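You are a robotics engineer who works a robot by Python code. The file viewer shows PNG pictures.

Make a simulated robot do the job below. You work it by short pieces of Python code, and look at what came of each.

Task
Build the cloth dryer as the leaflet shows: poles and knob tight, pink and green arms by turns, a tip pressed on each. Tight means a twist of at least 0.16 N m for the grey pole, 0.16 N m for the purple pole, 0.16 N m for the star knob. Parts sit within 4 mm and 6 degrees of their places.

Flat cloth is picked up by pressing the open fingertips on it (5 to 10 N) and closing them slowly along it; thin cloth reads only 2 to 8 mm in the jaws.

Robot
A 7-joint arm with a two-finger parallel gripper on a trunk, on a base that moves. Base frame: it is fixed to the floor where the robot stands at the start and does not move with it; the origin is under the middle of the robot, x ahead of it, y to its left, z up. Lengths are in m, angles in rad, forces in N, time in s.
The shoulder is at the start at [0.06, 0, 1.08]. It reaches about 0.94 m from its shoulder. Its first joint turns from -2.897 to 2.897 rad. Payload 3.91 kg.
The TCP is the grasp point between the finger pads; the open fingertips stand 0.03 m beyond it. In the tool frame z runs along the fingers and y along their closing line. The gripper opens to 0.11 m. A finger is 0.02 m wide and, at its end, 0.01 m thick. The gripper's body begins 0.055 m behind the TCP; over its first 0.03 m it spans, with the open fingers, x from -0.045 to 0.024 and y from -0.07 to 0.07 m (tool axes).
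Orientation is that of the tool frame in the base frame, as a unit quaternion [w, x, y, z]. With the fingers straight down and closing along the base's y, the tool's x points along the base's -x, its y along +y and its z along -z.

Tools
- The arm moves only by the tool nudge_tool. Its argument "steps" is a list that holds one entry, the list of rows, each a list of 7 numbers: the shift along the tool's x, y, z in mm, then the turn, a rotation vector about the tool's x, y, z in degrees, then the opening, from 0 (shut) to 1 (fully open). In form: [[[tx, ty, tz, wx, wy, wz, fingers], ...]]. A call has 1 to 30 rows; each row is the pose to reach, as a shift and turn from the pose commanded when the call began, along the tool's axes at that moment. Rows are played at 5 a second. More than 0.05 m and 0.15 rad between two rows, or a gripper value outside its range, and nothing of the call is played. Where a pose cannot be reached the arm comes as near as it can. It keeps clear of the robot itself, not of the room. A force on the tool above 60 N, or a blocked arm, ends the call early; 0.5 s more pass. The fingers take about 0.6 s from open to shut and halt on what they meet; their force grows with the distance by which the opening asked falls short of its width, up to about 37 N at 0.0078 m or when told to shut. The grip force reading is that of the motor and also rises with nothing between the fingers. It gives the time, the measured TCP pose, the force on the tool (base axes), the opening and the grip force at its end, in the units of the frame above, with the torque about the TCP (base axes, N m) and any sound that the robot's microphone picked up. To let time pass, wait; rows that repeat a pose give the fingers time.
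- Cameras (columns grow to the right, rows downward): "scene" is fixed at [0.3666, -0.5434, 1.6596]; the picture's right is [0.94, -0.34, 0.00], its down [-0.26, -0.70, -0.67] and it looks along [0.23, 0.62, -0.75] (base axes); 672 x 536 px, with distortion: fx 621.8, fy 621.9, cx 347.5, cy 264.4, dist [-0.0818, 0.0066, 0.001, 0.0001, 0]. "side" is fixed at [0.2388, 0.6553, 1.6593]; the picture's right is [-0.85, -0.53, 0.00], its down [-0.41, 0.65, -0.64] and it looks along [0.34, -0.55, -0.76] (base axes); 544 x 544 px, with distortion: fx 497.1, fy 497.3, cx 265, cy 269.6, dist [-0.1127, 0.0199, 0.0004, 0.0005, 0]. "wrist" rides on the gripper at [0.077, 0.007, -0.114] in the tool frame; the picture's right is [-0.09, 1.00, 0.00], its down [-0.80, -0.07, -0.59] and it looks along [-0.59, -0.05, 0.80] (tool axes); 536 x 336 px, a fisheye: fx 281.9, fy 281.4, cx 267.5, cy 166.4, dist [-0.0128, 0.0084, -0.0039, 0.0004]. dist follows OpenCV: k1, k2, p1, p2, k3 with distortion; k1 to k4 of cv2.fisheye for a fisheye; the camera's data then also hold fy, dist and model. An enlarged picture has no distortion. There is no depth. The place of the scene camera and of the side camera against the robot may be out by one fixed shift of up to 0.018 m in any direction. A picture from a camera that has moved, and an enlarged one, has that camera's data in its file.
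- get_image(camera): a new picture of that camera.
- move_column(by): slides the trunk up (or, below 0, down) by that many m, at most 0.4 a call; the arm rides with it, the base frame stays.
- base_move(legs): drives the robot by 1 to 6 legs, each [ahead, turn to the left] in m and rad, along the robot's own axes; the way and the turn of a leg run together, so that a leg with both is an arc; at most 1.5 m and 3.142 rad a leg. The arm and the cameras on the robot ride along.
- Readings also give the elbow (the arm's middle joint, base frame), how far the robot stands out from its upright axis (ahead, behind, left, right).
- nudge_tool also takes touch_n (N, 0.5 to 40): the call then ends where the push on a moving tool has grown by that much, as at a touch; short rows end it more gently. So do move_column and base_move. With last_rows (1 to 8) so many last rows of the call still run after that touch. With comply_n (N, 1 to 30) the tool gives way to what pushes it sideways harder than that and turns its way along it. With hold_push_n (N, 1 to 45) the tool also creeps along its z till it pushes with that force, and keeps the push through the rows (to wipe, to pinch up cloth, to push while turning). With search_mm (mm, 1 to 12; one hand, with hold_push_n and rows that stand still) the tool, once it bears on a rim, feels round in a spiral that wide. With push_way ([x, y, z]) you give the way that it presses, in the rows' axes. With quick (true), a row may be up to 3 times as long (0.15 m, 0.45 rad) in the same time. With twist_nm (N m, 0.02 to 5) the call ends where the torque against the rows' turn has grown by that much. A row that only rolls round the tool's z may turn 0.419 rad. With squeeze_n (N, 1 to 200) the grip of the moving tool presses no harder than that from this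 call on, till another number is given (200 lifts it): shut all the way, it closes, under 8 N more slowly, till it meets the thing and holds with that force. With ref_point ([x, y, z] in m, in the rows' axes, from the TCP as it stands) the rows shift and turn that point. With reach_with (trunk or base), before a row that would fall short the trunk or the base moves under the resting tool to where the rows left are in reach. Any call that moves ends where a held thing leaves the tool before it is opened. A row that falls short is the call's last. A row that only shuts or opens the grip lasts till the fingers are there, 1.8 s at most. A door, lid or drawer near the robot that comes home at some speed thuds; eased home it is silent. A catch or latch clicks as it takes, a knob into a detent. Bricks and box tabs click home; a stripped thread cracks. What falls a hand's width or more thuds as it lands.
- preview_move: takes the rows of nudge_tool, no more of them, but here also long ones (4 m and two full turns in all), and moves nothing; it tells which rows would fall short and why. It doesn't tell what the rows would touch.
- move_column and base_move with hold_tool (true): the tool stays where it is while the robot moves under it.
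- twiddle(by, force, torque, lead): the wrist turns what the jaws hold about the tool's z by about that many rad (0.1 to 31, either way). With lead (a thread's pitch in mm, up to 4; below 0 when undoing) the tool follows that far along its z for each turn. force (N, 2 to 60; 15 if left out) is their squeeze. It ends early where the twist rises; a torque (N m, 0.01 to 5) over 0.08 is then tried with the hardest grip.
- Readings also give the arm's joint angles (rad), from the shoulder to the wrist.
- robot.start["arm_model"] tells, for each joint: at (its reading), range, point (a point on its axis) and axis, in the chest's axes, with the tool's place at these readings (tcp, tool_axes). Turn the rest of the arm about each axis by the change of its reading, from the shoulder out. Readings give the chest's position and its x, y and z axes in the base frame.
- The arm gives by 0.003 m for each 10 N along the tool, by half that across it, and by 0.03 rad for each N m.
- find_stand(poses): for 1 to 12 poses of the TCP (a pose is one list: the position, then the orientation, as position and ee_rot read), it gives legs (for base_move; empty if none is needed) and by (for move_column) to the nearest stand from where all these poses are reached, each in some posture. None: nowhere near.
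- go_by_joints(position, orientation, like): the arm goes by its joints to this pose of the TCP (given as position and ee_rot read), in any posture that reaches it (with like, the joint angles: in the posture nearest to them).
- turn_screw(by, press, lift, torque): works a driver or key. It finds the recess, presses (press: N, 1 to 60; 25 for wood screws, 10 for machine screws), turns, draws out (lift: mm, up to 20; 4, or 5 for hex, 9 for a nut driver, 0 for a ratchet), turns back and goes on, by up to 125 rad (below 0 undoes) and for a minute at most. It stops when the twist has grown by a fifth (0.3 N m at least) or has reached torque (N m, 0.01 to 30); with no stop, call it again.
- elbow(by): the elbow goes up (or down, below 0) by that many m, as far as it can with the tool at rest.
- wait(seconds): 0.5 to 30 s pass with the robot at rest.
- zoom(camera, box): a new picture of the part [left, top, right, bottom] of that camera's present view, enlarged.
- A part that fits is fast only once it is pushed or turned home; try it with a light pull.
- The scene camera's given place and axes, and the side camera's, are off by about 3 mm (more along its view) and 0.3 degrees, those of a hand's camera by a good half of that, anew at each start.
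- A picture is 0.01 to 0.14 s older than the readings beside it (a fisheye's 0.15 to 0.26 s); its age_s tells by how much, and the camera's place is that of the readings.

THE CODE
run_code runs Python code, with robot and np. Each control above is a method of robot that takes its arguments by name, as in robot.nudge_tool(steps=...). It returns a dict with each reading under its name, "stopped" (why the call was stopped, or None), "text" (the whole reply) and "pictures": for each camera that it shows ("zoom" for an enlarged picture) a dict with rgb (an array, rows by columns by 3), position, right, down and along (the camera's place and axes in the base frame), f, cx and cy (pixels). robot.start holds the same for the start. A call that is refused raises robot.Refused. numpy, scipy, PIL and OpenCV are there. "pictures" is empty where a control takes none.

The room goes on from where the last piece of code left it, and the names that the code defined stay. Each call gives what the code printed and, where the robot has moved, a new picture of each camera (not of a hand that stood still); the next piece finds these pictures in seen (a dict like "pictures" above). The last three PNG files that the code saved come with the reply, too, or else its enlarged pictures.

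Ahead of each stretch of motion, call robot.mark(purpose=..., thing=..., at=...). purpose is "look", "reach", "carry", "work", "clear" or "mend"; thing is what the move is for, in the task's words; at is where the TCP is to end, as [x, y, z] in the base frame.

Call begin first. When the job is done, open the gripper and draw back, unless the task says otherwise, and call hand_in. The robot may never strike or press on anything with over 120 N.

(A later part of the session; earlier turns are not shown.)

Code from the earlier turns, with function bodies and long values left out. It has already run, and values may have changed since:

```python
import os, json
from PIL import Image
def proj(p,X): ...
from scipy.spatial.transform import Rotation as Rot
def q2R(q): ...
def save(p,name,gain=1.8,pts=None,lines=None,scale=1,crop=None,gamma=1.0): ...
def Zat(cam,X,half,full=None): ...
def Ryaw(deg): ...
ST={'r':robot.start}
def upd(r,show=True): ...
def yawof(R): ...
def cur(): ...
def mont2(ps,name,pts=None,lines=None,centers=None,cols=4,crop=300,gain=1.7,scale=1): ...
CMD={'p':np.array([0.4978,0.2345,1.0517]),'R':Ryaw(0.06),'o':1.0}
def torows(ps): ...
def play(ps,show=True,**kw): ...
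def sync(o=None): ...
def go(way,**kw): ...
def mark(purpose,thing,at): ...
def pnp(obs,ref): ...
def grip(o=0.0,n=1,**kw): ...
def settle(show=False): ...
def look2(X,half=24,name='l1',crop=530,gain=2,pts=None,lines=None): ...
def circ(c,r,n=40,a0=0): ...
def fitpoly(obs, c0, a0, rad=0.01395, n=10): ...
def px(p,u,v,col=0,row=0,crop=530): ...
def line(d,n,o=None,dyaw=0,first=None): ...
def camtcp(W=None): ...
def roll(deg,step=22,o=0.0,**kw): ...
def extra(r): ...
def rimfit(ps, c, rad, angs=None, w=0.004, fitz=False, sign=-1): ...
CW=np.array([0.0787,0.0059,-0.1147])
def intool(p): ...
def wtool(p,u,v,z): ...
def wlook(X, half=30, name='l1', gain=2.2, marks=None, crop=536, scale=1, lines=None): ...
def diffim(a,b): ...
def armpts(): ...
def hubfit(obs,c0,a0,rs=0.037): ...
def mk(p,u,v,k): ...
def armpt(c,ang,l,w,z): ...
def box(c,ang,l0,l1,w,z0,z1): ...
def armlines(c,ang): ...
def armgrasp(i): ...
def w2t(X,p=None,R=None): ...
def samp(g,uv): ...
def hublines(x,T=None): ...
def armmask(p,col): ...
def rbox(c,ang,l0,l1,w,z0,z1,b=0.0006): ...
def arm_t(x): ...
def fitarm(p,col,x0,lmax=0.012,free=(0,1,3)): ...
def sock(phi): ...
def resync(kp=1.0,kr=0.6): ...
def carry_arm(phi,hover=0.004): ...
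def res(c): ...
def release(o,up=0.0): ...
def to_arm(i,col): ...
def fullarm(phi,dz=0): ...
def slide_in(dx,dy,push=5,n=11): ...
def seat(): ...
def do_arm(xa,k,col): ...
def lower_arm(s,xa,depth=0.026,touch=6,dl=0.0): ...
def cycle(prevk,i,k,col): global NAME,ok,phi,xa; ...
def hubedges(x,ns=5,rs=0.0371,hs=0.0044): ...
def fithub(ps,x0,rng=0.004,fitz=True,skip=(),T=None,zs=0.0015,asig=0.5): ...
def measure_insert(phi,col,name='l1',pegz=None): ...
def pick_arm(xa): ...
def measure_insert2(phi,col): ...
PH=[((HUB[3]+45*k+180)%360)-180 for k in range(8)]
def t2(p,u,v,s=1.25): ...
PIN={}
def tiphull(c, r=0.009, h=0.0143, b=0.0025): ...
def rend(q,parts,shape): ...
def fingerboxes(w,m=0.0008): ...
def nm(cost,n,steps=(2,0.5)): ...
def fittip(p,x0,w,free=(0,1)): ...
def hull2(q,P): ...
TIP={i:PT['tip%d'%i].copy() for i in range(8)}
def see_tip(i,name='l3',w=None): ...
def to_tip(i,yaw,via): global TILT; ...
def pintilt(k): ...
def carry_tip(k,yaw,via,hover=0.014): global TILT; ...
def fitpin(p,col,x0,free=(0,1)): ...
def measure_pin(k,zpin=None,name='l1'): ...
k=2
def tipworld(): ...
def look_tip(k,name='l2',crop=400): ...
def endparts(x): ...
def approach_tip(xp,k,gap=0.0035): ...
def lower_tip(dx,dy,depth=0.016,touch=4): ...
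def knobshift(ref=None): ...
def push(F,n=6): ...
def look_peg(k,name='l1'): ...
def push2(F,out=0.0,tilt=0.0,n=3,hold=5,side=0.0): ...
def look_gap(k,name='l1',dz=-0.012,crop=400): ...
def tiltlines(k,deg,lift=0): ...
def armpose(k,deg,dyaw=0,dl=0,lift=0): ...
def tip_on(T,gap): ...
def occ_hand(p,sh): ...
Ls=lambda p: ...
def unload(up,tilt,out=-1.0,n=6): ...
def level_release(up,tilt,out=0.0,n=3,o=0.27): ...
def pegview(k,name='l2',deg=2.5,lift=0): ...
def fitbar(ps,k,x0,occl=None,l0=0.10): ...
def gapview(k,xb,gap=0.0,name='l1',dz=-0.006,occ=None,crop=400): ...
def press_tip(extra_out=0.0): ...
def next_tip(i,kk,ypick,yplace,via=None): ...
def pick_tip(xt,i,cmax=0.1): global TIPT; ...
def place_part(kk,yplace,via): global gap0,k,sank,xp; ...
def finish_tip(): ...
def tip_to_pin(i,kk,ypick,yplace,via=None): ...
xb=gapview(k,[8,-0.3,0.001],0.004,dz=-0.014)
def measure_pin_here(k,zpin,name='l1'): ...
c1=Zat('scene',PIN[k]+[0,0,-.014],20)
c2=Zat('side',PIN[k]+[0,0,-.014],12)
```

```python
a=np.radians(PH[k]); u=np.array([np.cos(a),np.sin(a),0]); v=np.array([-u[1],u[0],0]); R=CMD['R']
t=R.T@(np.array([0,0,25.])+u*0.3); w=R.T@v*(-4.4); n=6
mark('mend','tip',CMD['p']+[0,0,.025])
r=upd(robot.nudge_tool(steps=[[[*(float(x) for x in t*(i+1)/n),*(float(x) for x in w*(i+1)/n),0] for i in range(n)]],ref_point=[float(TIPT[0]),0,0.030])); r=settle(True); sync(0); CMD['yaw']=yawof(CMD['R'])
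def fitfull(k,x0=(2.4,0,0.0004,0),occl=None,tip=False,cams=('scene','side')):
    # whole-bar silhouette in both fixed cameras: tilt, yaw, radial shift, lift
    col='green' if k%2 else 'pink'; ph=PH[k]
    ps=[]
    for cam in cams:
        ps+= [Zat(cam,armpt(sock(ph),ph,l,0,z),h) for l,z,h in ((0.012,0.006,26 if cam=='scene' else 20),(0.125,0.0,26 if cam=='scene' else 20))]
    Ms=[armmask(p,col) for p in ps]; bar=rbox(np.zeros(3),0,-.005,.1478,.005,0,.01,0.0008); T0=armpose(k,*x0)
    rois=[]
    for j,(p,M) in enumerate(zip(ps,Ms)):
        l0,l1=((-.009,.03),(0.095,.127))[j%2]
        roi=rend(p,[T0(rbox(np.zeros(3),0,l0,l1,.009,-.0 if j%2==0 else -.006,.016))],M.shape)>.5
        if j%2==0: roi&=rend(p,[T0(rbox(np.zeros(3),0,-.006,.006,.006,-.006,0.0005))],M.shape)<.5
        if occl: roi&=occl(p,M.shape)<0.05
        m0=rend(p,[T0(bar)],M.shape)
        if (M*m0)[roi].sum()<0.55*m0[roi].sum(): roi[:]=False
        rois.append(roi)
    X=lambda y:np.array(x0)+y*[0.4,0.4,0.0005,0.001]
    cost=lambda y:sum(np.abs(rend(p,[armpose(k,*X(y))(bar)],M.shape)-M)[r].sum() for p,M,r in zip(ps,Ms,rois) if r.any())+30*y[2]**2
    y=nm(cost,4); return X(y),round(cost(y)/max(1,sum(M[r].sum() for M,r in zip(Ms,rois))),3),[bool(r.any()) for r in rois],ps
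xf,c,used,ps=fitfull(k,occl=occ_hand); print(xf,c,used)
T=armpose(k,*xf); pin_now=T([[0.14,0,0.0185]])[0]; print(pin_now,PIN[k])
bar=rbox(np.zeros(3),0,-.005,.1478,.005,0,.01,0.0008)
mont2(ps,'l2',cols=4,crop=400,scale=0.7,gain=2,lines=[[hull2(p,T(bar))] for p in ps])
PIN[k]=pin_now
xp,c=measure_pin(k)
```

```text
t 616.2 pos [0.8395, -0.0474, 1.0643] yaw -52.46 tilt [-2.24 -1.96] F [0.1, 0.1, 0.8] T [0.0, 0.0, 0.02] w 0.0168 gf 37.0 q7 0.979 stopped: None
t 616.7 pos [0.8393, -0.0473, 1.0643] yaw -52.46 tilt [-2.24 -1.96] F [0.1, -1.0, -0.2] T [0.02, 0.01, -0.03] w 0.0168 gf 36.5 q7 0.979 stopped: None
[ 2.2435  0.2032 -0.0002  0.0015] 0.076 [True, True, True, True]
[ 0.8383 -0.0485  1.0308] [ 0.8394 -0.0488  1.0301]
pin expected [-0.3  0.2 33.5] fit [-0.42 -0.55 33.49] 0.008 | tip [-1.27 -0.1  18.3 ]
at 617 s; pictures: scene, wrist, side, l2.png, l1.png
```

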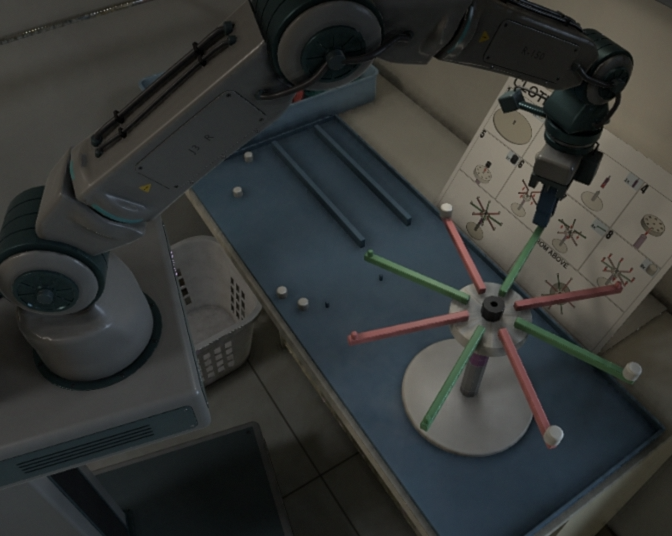

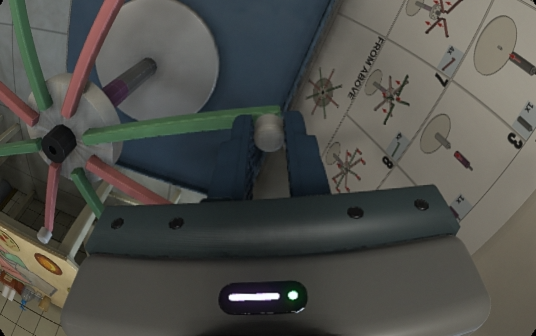

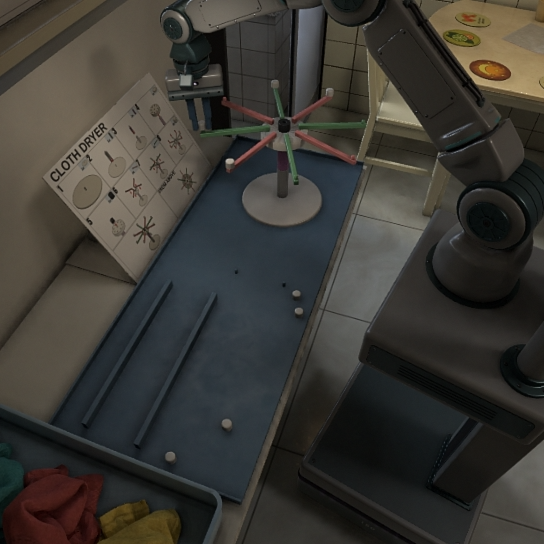

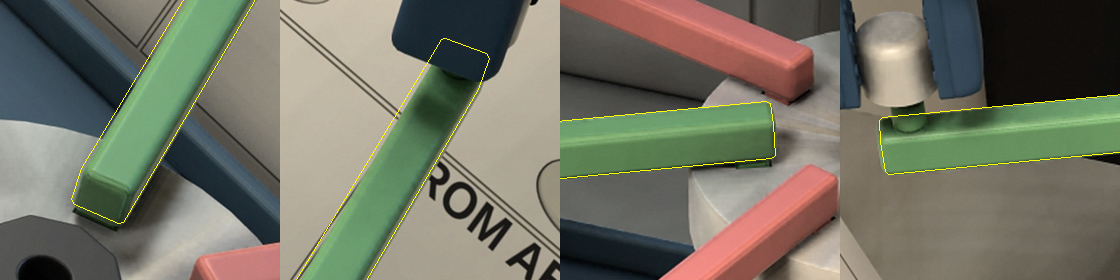

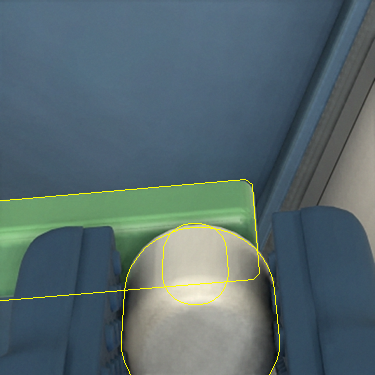

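```python
c2=Zat('side',PIN[k]+[0,0,.003],11); c1=Zat('scene',PIN[k]+[0,0,.003],16)
def tip_rel(dz):
    # tip in the world if the pin lies dz farther along the wrist ray than assumed
    ray_=(xp[:3]-CW); pz=xp[:3]+ray_*dz/ray_[2]
    return PIN[k]+(tiphull(TIPT)-pz)@CMD['R'].T,pz
pinw=T(np.vstack([circ([.14,0,.0185],.0025,24),circ([.14,0,.0163],.004,24),circ([.14,0,.01],.004,24)]))
mont2([c1,c2],'l2',cols=2,crop=440,gain=2.5,lines=[[hull2(p,tip_rel(0)[0]),hull2(p,pinw)] for p in (c1,c2)])
for dz in (0,.001,.002,.003): uv=proj(c2,tip_rel(dz)[0])-c2['off']; print(dz,np.round(tip_rel(dz)[1]*1000,2),uv.min(0),uv.max(0))
```

```text
0 [-0.42 -0.55 33.49] [146.8295 116.0014] [279.8102 261.997 ]
0.001 [-0.96 -0.6  34.49] [145.4936 112.1927] [278.6243 258.3428]
0.002 [-1.49 -0.64 35.49] [144.1549 108.376 ] [277.436 254.681]
0.003 [-2.02 -0.68 36.49] [142.8134 104.5512] [276.2452 251.0115]
at 617 s; pictures: l2.png
```

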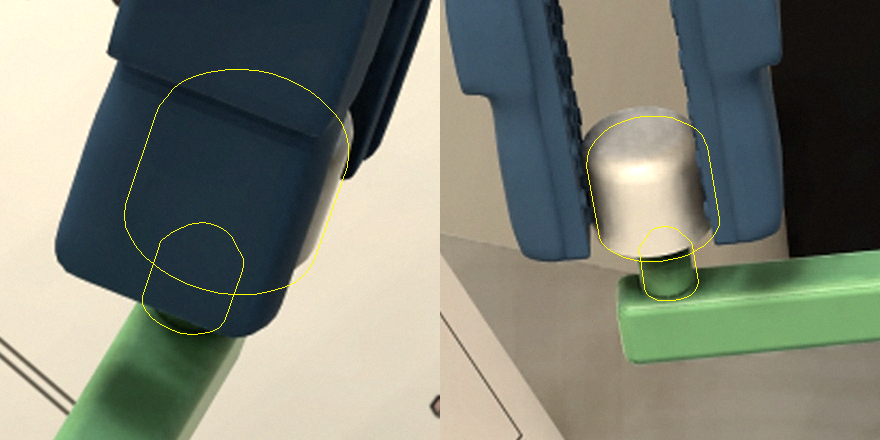

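```python
sank=lower_tip(-0.1,0.0,depth=0.015,touch=3)
xb=gapview(k,[4,0.2,0.0],0.004,dz=-0.006)
```

```text
pos [0.8396, -0.0476, 1.056] F [1.1, 0.3, 0.3] sank 8.3 stopped in row 10: []
bar tilt,yaw,shift [3.7228 0.1981 0.    ] 0.067
at 619 s; pictures: scene, wrist, side, l1.png
```

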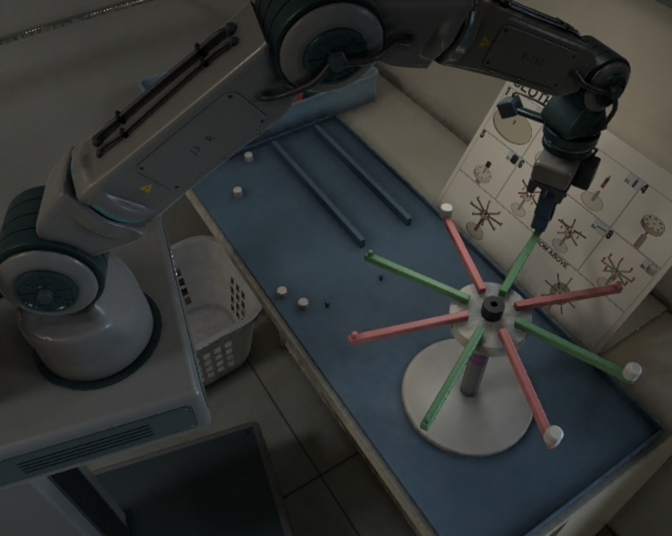

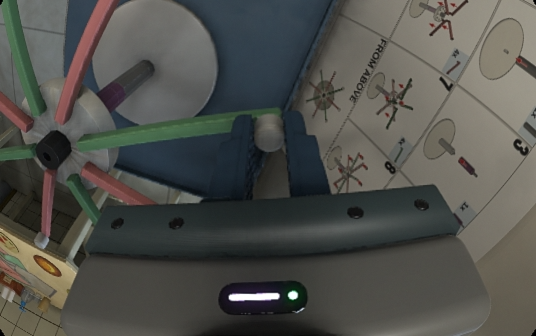

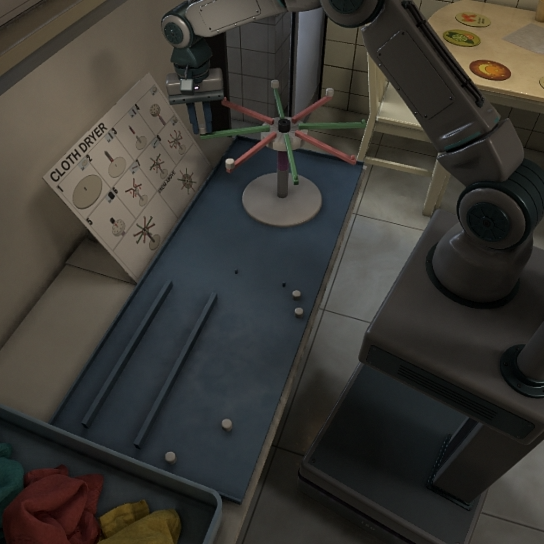

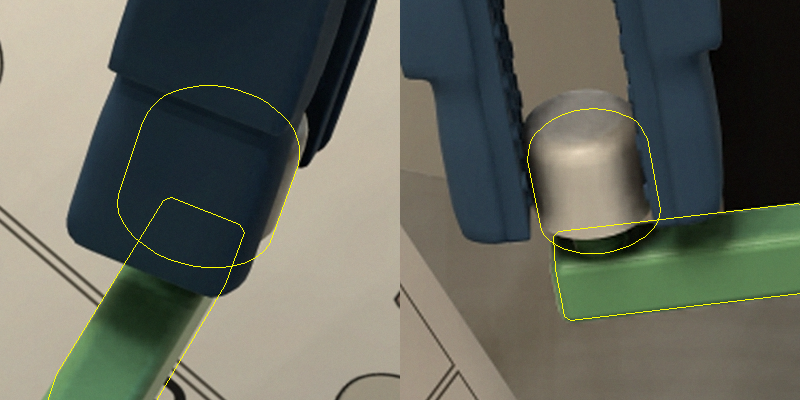

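```python
mark('work','tip',CMD['p']+[0,0,-0.012])
push2(7,out=1.8,tilt=3.6,n=6,hold=4)
xb=gapview(k,[6.5,0.2,0.001],0.004,dz=-0.012)
```

```text
push 7 pos [0.8407, -0.0443, 1.0478] F out/side/up [1.6 0.2 4.3] last [1.1, 0.8, 3.8] sank 8.2 None [] knob [array([ 0.1 , -0.29]), array([-0.32,  0.  ])]
bar tilt,yaw,shift [6.738  0.2982 0.001 ] 0.068
at 622 s; pictures: scene, wrist, side, l1.png
```

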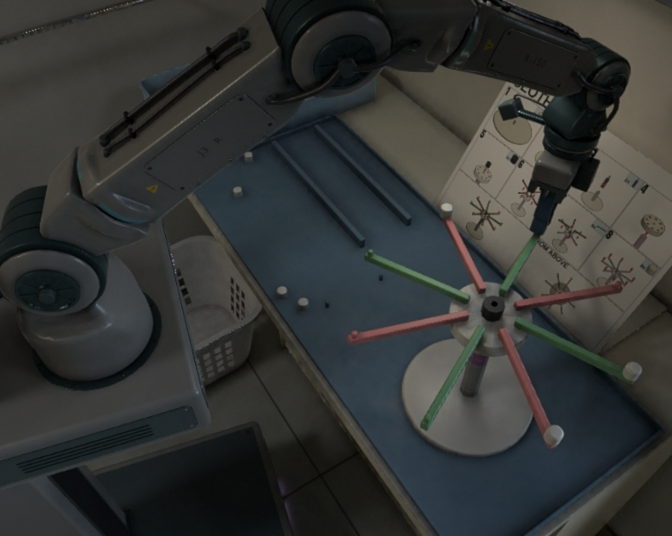

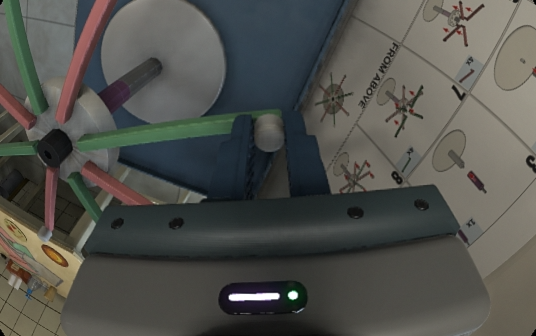

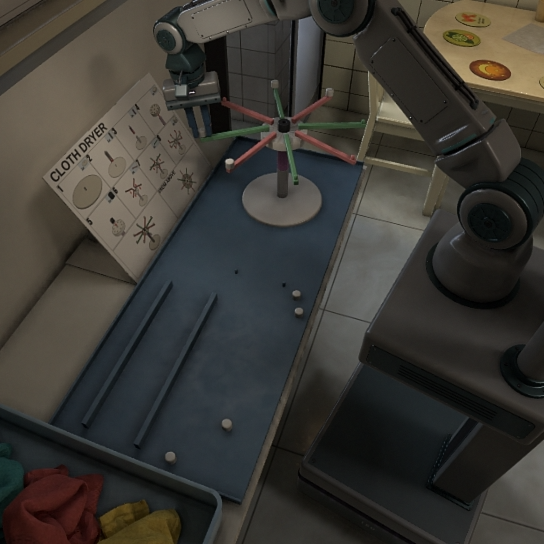

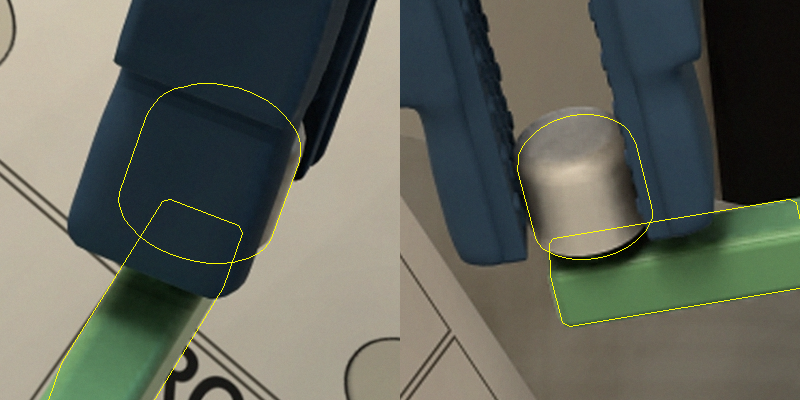

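```python
push2(11,out=0.6,tilt=1.2,n=3,hold=6)
ok='snap' in ST['r']['text']; print(ok)
xb=gapview(k,[8,0.3,0.001],0.0,dz=-0.016)
```

```text
push 11 pos [0.8418, -0.0447, 1.0403] F out/side/up [ 1.7 -0.1  6.6] last [2.6, 1.7, 9.3] sank 7.5 None ['heard: snap'] knob [array([ 0.1 , -0.39]), array([-0.47,  0.  ])]
True
bar tilt,yaw,shift [8.0543 0.168  0.001 ] 0.072
at 624 s; pictures: scene, wrist, side, l1.png
```

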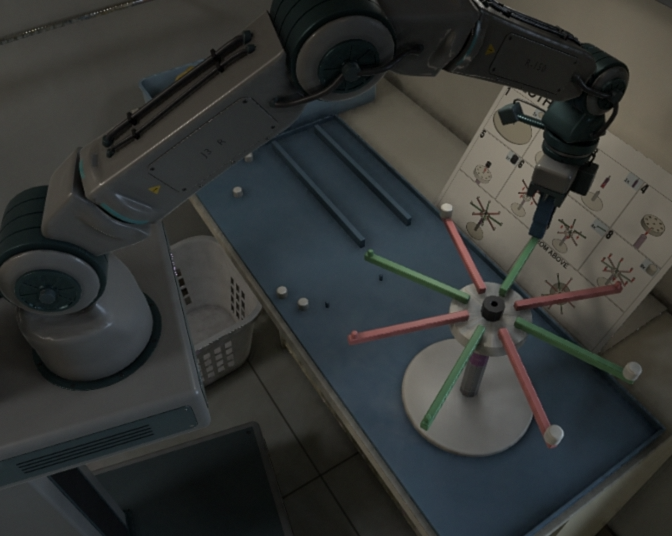

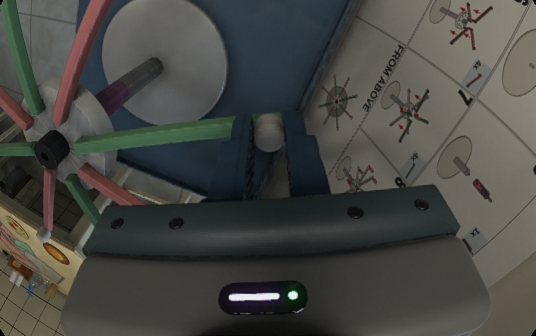

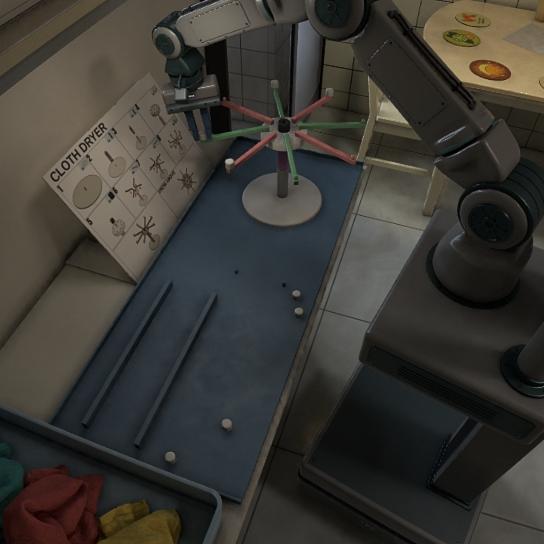

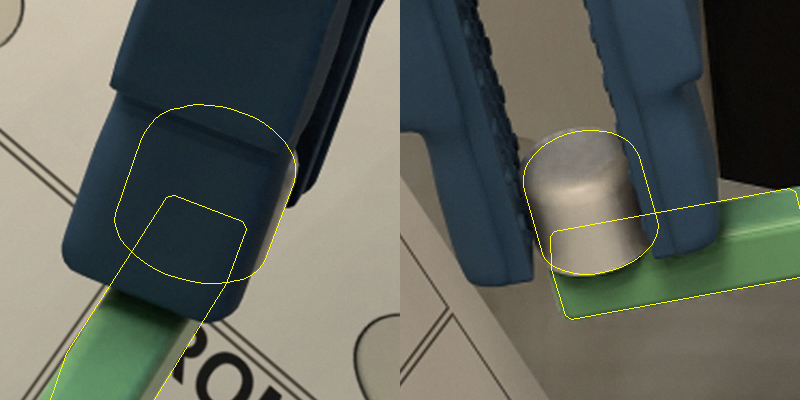

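```python
def rel_view(k,xp,name='l2'):
    global c1,c2
    c1=Zat('scene',PIN[k]+[0,0,.004],22); c2=Zat('side',PIN[k]+[0,0,.004],14)
    def tr(dz):
        ray_=(xp[:3]-CW); pz=xp[:3]+ray_*dz/ray_[2]; return PIN[k]+(tiphull(TIPT)-pz)@CMD['R'].T
    Rk=Rot.from_rotvec(pintilt(k)).as_matrix()
    pinw=PIN[k]+np.vstack([circ([0,0,0],.0025,24),circ([0,0,-.0022],.004,24),circ([0,0,-.0085],.004,24)])@Rk.T
    mont2([c1,c2],name,cols=2,crop=400,gain=2.2,lines=[[hull2(p,tr(0)),hull2(p,pinw)] for p in (c1,c2)],centers=[PIN[k]+[0,0,.004]]*2)
    print('px per +1mm dz: scene',np.round((proj(c1,tr(.001))-proj(c1,tr(0))).mean(0),1),'side',np.round((proj(c2,tr(.001))-proj(c2,tr(0))).mean(0),1))
def bring_tip(i,kk,ypick,yplace,via=None):
    global k,xp
    via=TIP[i][:2] if via is None else via
    xt,c=to_tip(i,ypick,via)
    assert c<0.1 and np.linalg.norm(xt[:2])<0.008
    os.remove('l3.png')
    pick_tip(xt,i,cmax=0.15); k=kk
    carry_tip(k,yplace,via)
    xp,c=measure_pin(k,name='_p1'); assert c<0.15 and np.linalg.norm(xp[:2]-TIPT[:2])<0.009
    xp,c=approach_tip(xp,k)
    Image.fromarray(np.hstack([np.array(Image.open(f)) for f in ('_p1.png','l1.png')])).resize((560,280)).save('l1.png'); os.remove('_p1.png')
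    rel_view(k,xp)
finish_tip(); os.replace('l3.png','peg.png')
bring_tip(1,5,-54,-52.3)
Image.open('peg.png').save('l3.png')
```

```text
up 22.7 tilt 7.5 out -0.1
released: pos [0.8367, -0.0477, 1.058] [0.4, 0.5, -0.3] None []
t 630.7 pos [0.517, 0.0901, 0.8664] yaw -54.26 tilt [ 0.2 -0.1] F [0.0, -0.5, 0.3] T [-0.01, 0.01, 0.01] w 0.0318 gf 0.1 q7 1.662 stopped: None
tip expected [ 0.1 -0.9 43.6] fit [ 1.5 -2.3 43.6] 0.015
grip at [0.5165, 0.0887, 0.8412] 0.0168 [-0.2, -0.7, -0.3]
tip in hand [ 0.19 -0.1  18.72] 0.051
t 637.5 pos [0.5568, -0.2673, 1.0775] yaw -52.47 tilt [2.04 1.04] F [-0.7, 1.2, -1.1] T [0.02, 0.0, -0.01] w 0.0168 gf 36.5 q7 0.18 stopped: None
off target mm [0.5 0.7 0.3]
pin expected [ 0.1 -0.9 47.3] fit [-0.91 -1.77 47.27] 0.007 | tip [ 0.19 -0.1  18.72]
t 639.0 pos [0.5565, -0.2699, 1.0642] yaw -52.47 tilt [2.04 1.04] F [0.5, -0.2, 0.6] T [0.02, -0.02, 0.04] w 0.0168 gf 37.0 q7 0.169 stopped: None
pin expected [ 1.9  1.5 35.3] fit [ 0.61  0.78 35.28] 0.008 | tip [ 0.19 -0.1  18.72]
px per +1mm dz: scene [-4.2 -8.2] side [ 1.9 -3.9]
at 639 s; pictures: scene, wrist, side, l1.png, l2.png, l3.png
```

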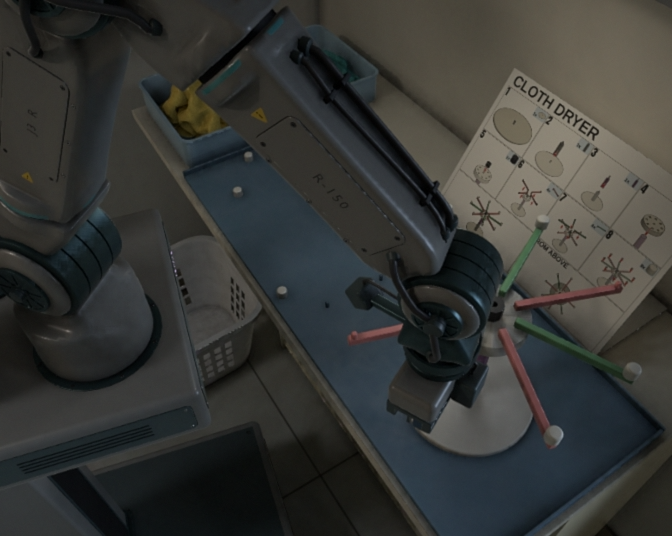

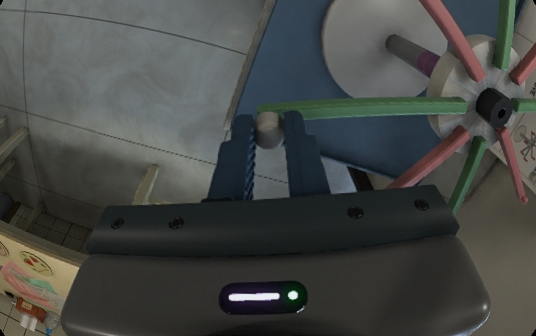

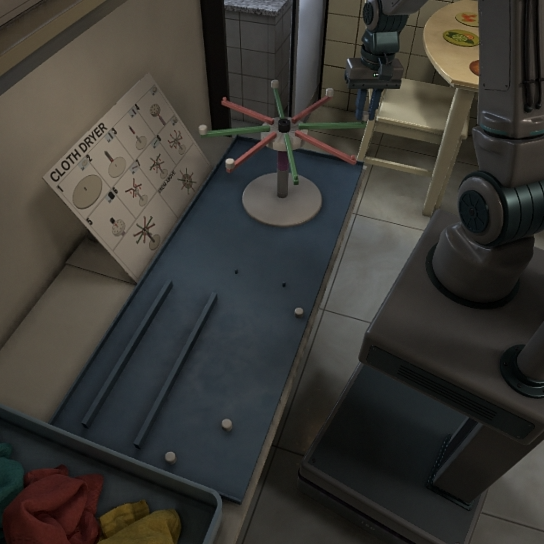

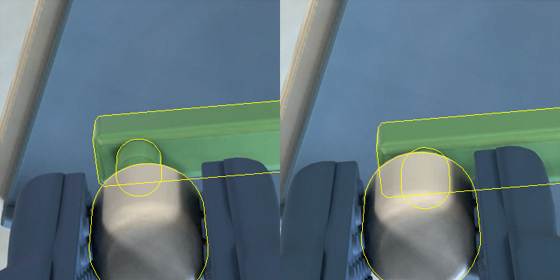

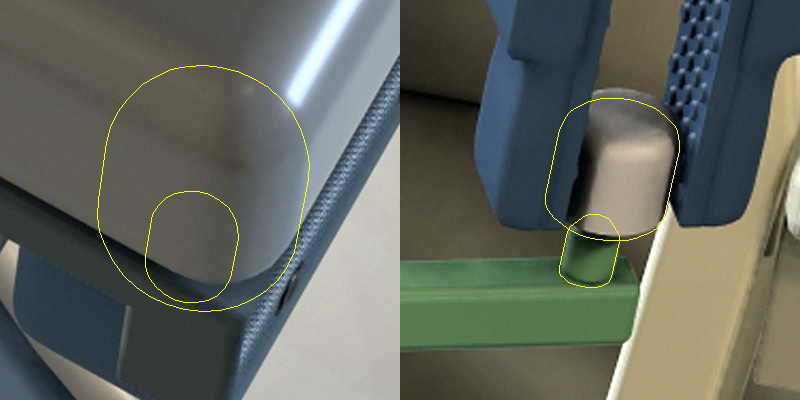

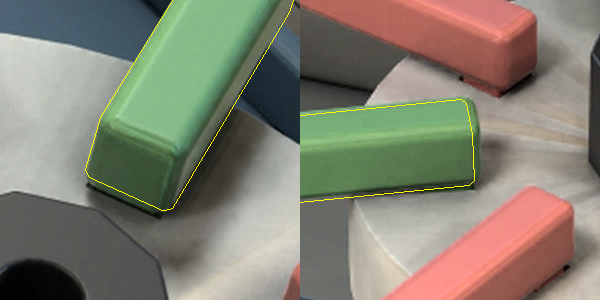

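```python
def put_on(dz,ygain=0.7):
    ray_=(xp[:3]-CW); pz=xp[:3]+ray_*dz/ray_[2]; d=(pz[:2]-TIPT[:2])*1000*np.array([0.85,ygain]); print('shift',np.round(d,2))
    lower_tip(float(d[0]),float(d[1]),depth=0.018,touch=3)
    ok=press_tip(); print('snap',ok); return ok
ok=put_on(0.0016)
xb=gapview(k,[8,0.1,0.001],0.0,dz=-0.016,crop=340)
```

```text
shift [-0.35  0.58]
pos [0.5571, -0.2694, 1.0555] F [-0.7, 0.5, 1.0] sank 8.7 stopped in row 10: []
push 11 pos [0.5541, -0.2723, 1.0389] F out/side/up [ 0.6 -0.4  6.3] last [-2.4, 0.0, 8.8] sank 16.6 None ['heard: snap'] knob [array([-0.1 ,  0.39]), array([0.63, 0.  ])]
snap True
bar tilt,yaw,shift [7.6744 0.2411 0.001 ] 0.017
at 645 s; pictures: scene, wrist, side, l1.png
```

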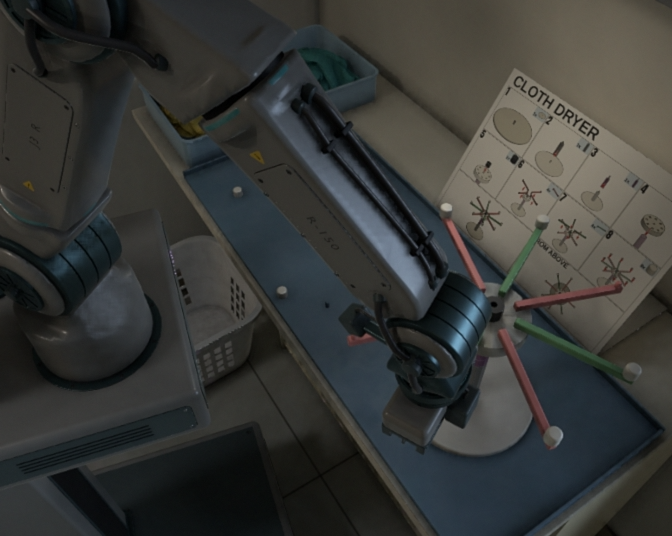

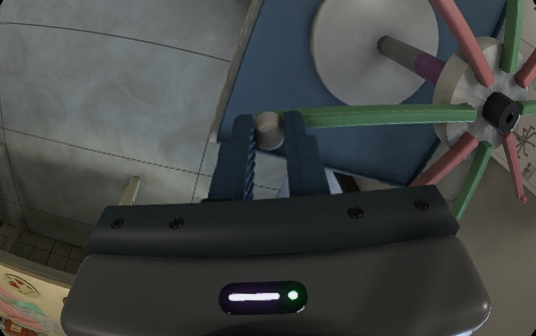

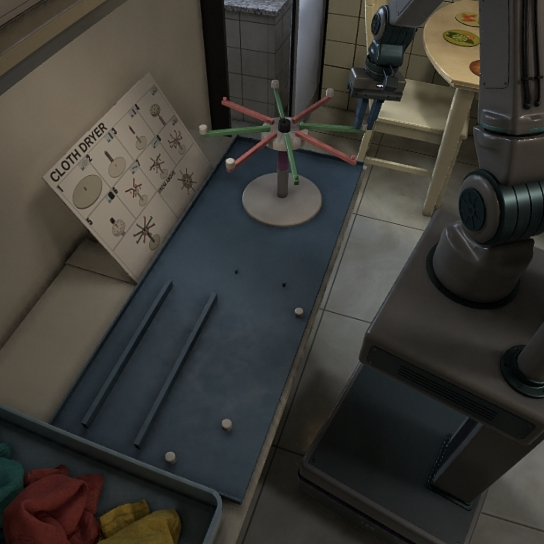

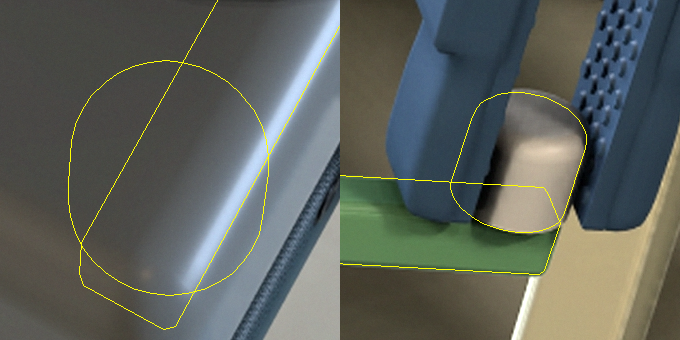

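```python
finish_tip(); os.replace('l3.png','peg.png')
bring_tip(0,4,-70,-97.3)
Image.open('peg.png').save('l3.png')
```

```text
up 24.3 tilt 7.3 out -0.4
released: pos [0.5587, -0.2679, 1.0589] [0.5, 0.0, -0.4] None []
t 651.6 pos [0.4898, 0.1241, 0.8639] yaw -69.95 tilt [-0.23 -0.54] F [0.1, -0.9, -0.4] T [-0.01, 0.03, 0.02] w 0.0326 gf 0.0 q7 2.11 stopped: None
tip expected [ 1.9  0.6 41.1] fit [ 1.5 -0.6 41.1] 0.015
grip at [0.4877, 0.1266, 0.8416] 0.017 [0.7, 0.6, -0.6]
tip in hand [-1.06 -0.1  18.96] 0.086
t 658.0 pos [0.5174, -0.1332, 1.076] yaw -97.22 tilt [ 2.41 -0.48] F [-0.4, -0.9, -0.7] T [-0.02, 0.01, 0.03] w 0.017 gf 37.1 q7 1.267 stopped: None
off target mm [-2.7  0.8 -1.7]
pin expected [-1.4  2.7 45.7] fit [-1.24  0.24 45.69] 0.007 | tip [-1.06 -0.1  18.96]
t 659.4 pos [0.5192, -0.1327, 1.0678] yaw -97.22 tilt [ 2.24 -0.47] F [0.1, -0.2, 0.3] T [-0.01, 0.01, 0.01] w 0.017 gf 37.3 q7 1.272 stopped: None
pin expected [-2.1  1.3 37.1] fit [-2.07  0.59 37.09] 0.01 | tip [-1.06 -0.1  18.96]
px per +1mm dz: scene [ -1.3 -10.4] side [-1.1 -4.1]
at 659 s; pictures: scene, wrist, side, l1.png, l2.png, l3.png
```

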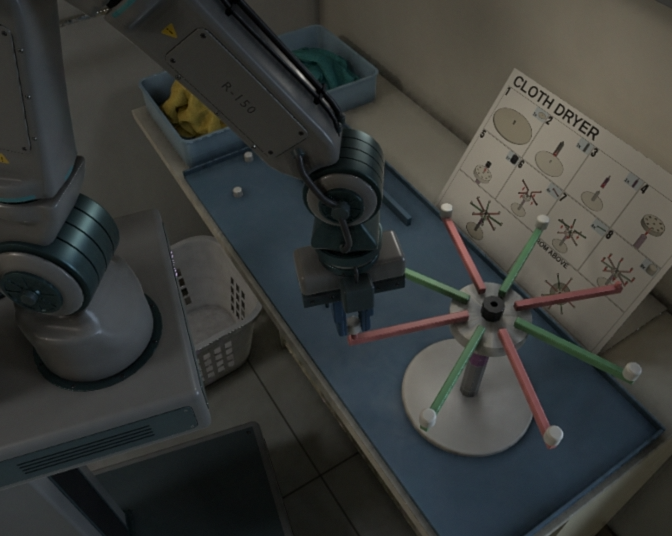

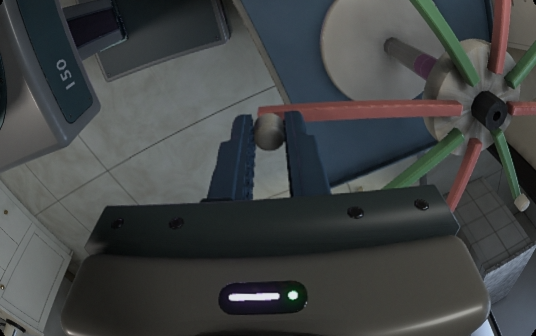

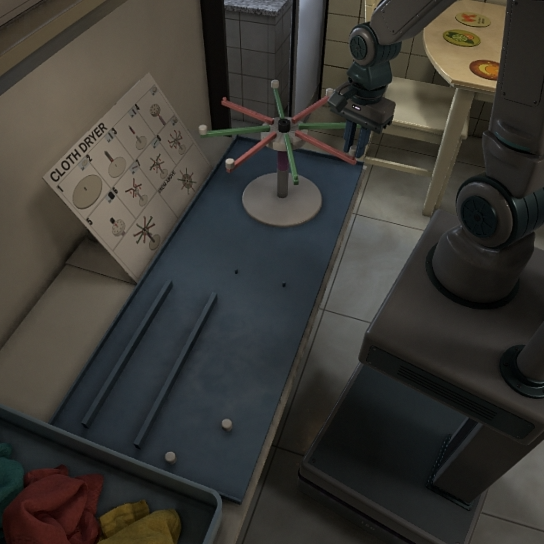

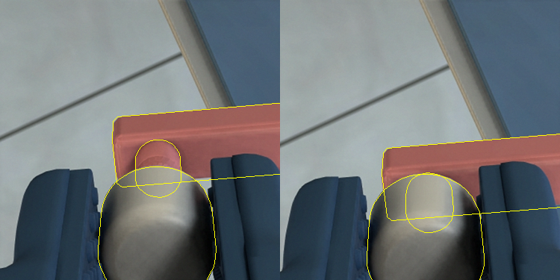

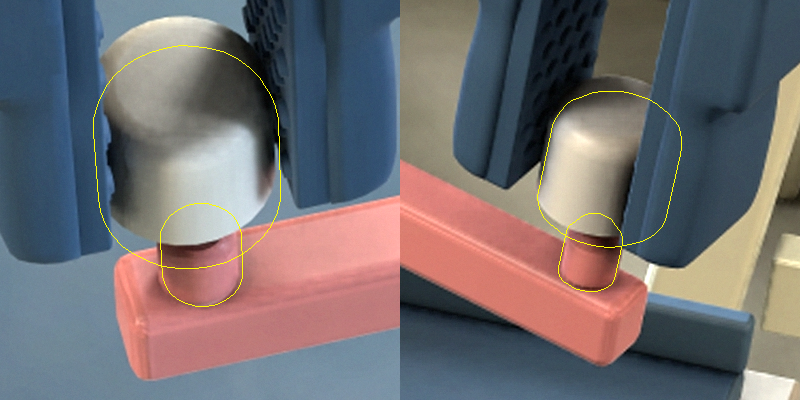

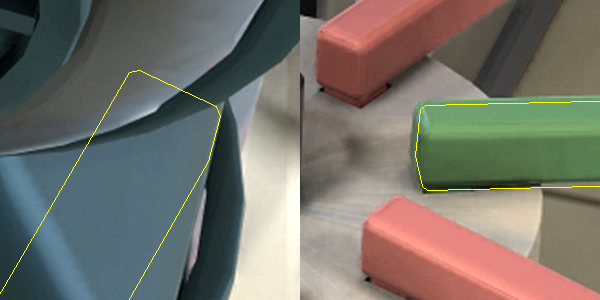

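```python
ok=put_on(0.0026)
xb=gapview(k,[8,0.1,0.001],0.0,dz=-0.016,crop=340)
```

```text
shift [-2.03  0.42]
pos [0.5191, -0.1359, 1.0558] F [-1.4, -0.5, 1.6] sank 12.0 stopped in row 11: []
push 11 pos [0.5157, -0.1348, 1.041] F out/side/up [2.9 0.2 5.2] last [-4.0, 0.2, 7.0] sank 14.8 None ['heard: snap'] knob [array([-0.49,  0.1 ]), array([0.32, 0.16])]
snap True
bar tilt,yaw,shift [7.2394 0.0417 0.001 ] 0.014
at 665 s; pictures: scene, wrist, side, l1.png
```

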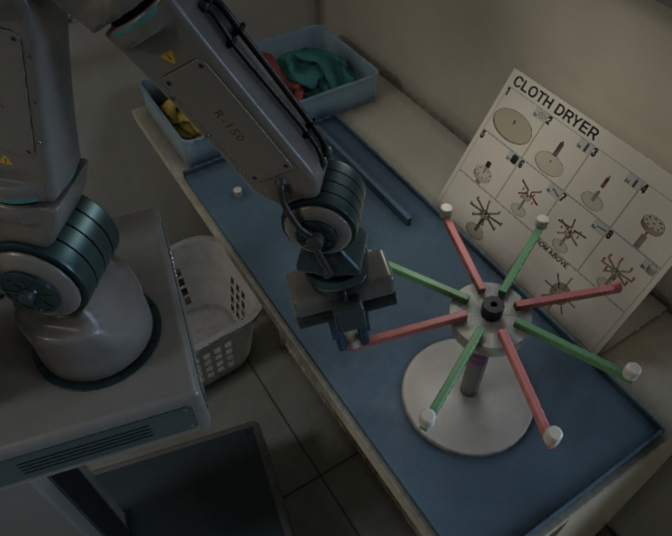

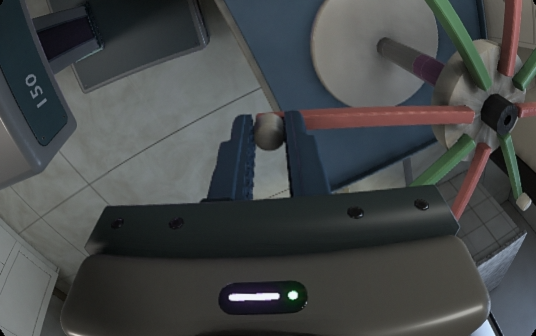

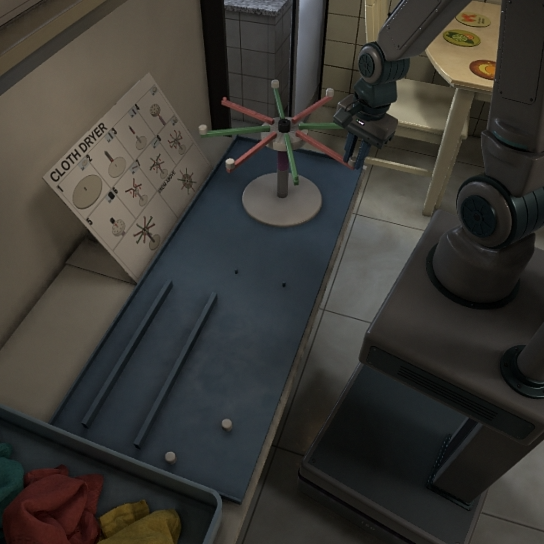

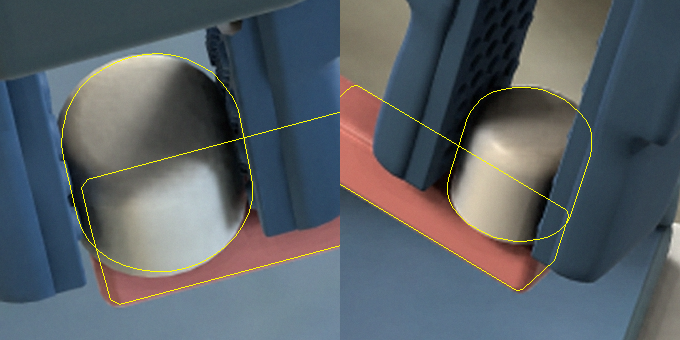

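```python
ZB=0.0018
def measure_pin(k,zpin=None,name='l1'):
    p,_=cur(); R=CMD['R']; col='green' if k%2 else 'pink'
    x0=np.r_[(PIN[k]-p)@R+[0,0,ZB],-(PH[k]-CMD['yaw'])]
    if zpin: x0[2]=zpin
    wq=wlook(p+R@[0.004,0,0.045],36,name=None)
    xp,c=fitpin(wq,col,x0); q=intool(wq)
    print('pin expected',np.round(x0[:3]*1000,1),'fit',np.round(xp[:3]*1000,2),c,'| tip',np.round(TIPT*1000,2))
    save(q,name,2,lines=[hull2(q,P) for P in endparts(xp)]+[hull2(q,tiphull(TIPT))],scale=0.7)
    return xp,c
def approach_tip(xp,k,gap=0.0045):
    dz=xp[2]-(TIPT[2]+0.0143)-gap
    d=CMD['R']@np.array([xp[0]-TIPT[0],xp[1]-TIPT[1],0]); dn=CMD['R']@np.array([0,0,dz])
    mark('carry','tip',CMD['p']+d+dn)
    r=play(line(dn,3,first=d),show=False); r=settle(True)
    return measure_pin(k,zpin=(xp[2]-dz)*0.5+0.5*(((PIN[k]-np.array(r['position']))@CMD['R'])[2]+ZB))
finish_tip(); os.replace('l3.png','peg.png')
bring_tip(6,3,10,37.7)
Image.open('peg.png').save('l3.png')
```

```text
up 21.6 tilt 7.2 out 0.2
released: pos [0.5199, -0.1362, 1.0616] [0.5, -0.4, -0.3] None []
t 673.6 pos [0.4773, 0.4031, 0.864] yaw 9.87 tilt [ 0.01 -0.11] F [-0.9, -0.5, 0.6] T [-0.01, -0.02, 0.0] w 0.0321 gf 0.0 q7 1.386 stopped: None
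tip expected [-0.5 -1.6 41.3] fit [-0.4 -1.3 41.3] 0.028
grip at [0.4794, 0.4016, 0.8406] 0.0166 [-0.2, -0.1, 0.1]
tip in hand [ 2.   -0.1  18.36] 0.012
t 681.0 pos [0.593, -0.0134, 1.0776] yaw 37.70 tilt [ 1.46 -1.8 ] F [0.1, -0.1, -1.0] T [0.01, 0.05, -0.02] w 0.0166 gf 37.1 q7 -0.483 stopped: None
off target mm [3.2 0.3 1. ]
pin expected [ 4.7  1.6 49.4] fit [ 5.45  2.28 49.37] 0.032 | tip [ 2.   -0.1  18.36]
t 682.3 pos [0.586, -0.014, 1.0645] yaw 37.56 tilt [ 1.31 -1.73] F [0.5, 0.0, -0.6] T [0.01, 0.0, -0.01] w 0.0166 gf 36.9 q7 -0.463 stopped: None
pin expected [-1.2 -2.7 36.8] fit [-0.25 -1.41 36.8 ] 0.013 | tip [ 2.   -0.1  18.36]
px per +1mm dz: scene [-2.9 -3.6] side [ 4.4 -5.8]
at 682 s; pictures: scene, wrist, side, l1.png, l2.png, l3.png
```

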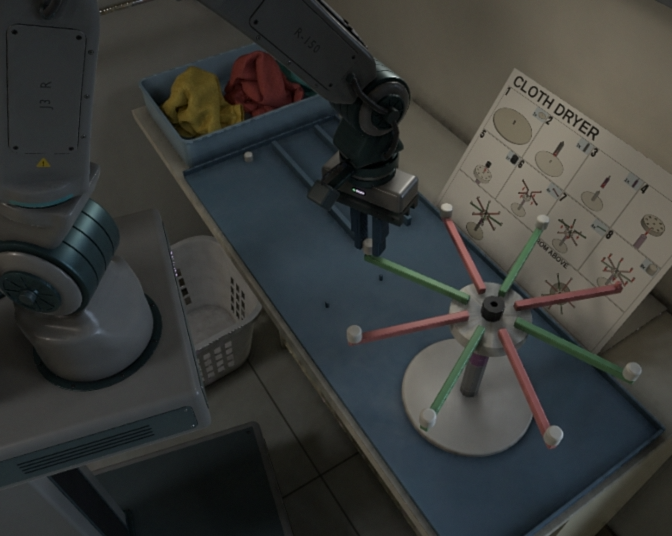

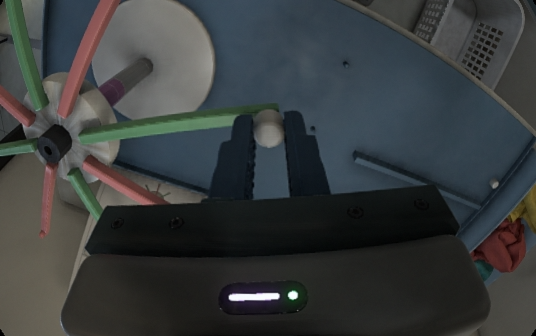

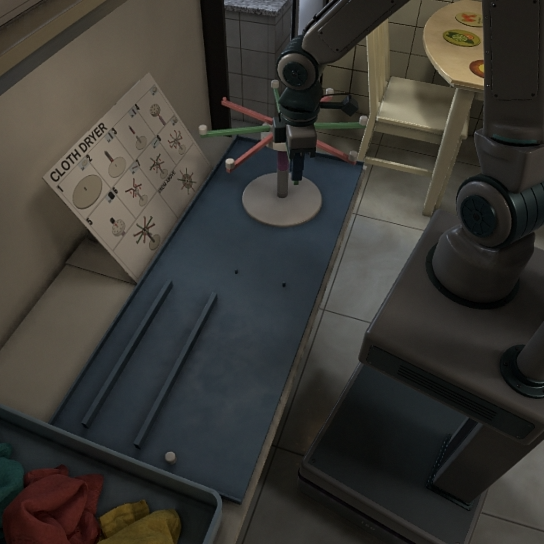

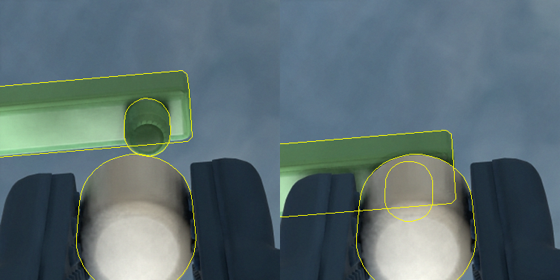

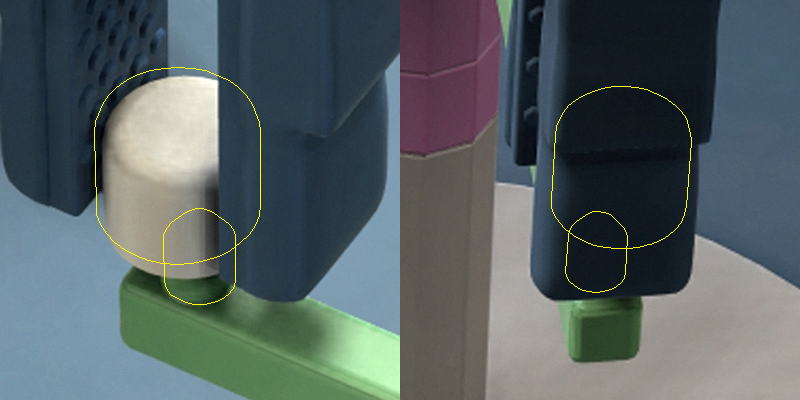

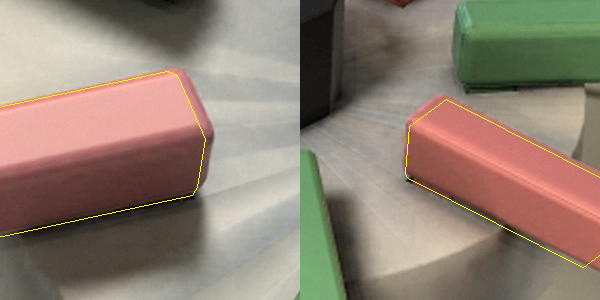

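```python
ok=put_on(-0.0024)
xb=gapview(k,[8,0.1,0.001],0.0,dz=-0.016,crop=340)
```

```text
shift [-0.85 -0.84]
pos [0.5892, -0.0146, 1.0551] F [-0.7, 1.1, 1.9] sank 9.4 stopped in row 8:  []
push 11 pos [0.5874, -0.0121, 1.041] F out/side/up [1.3 0.2 5.6] last [-0.9, 0.6, 7.6] sank 14.1 None ['heard: snap'] knob [array([-0.58, -0.29]), array([12.14, -9.93])]
snap True
bar tilt,yaw,shift [11.1489 -2.8149  0.001 ] 0.005
at 688 s; pictures: scene, wrist, side, l1.png
```

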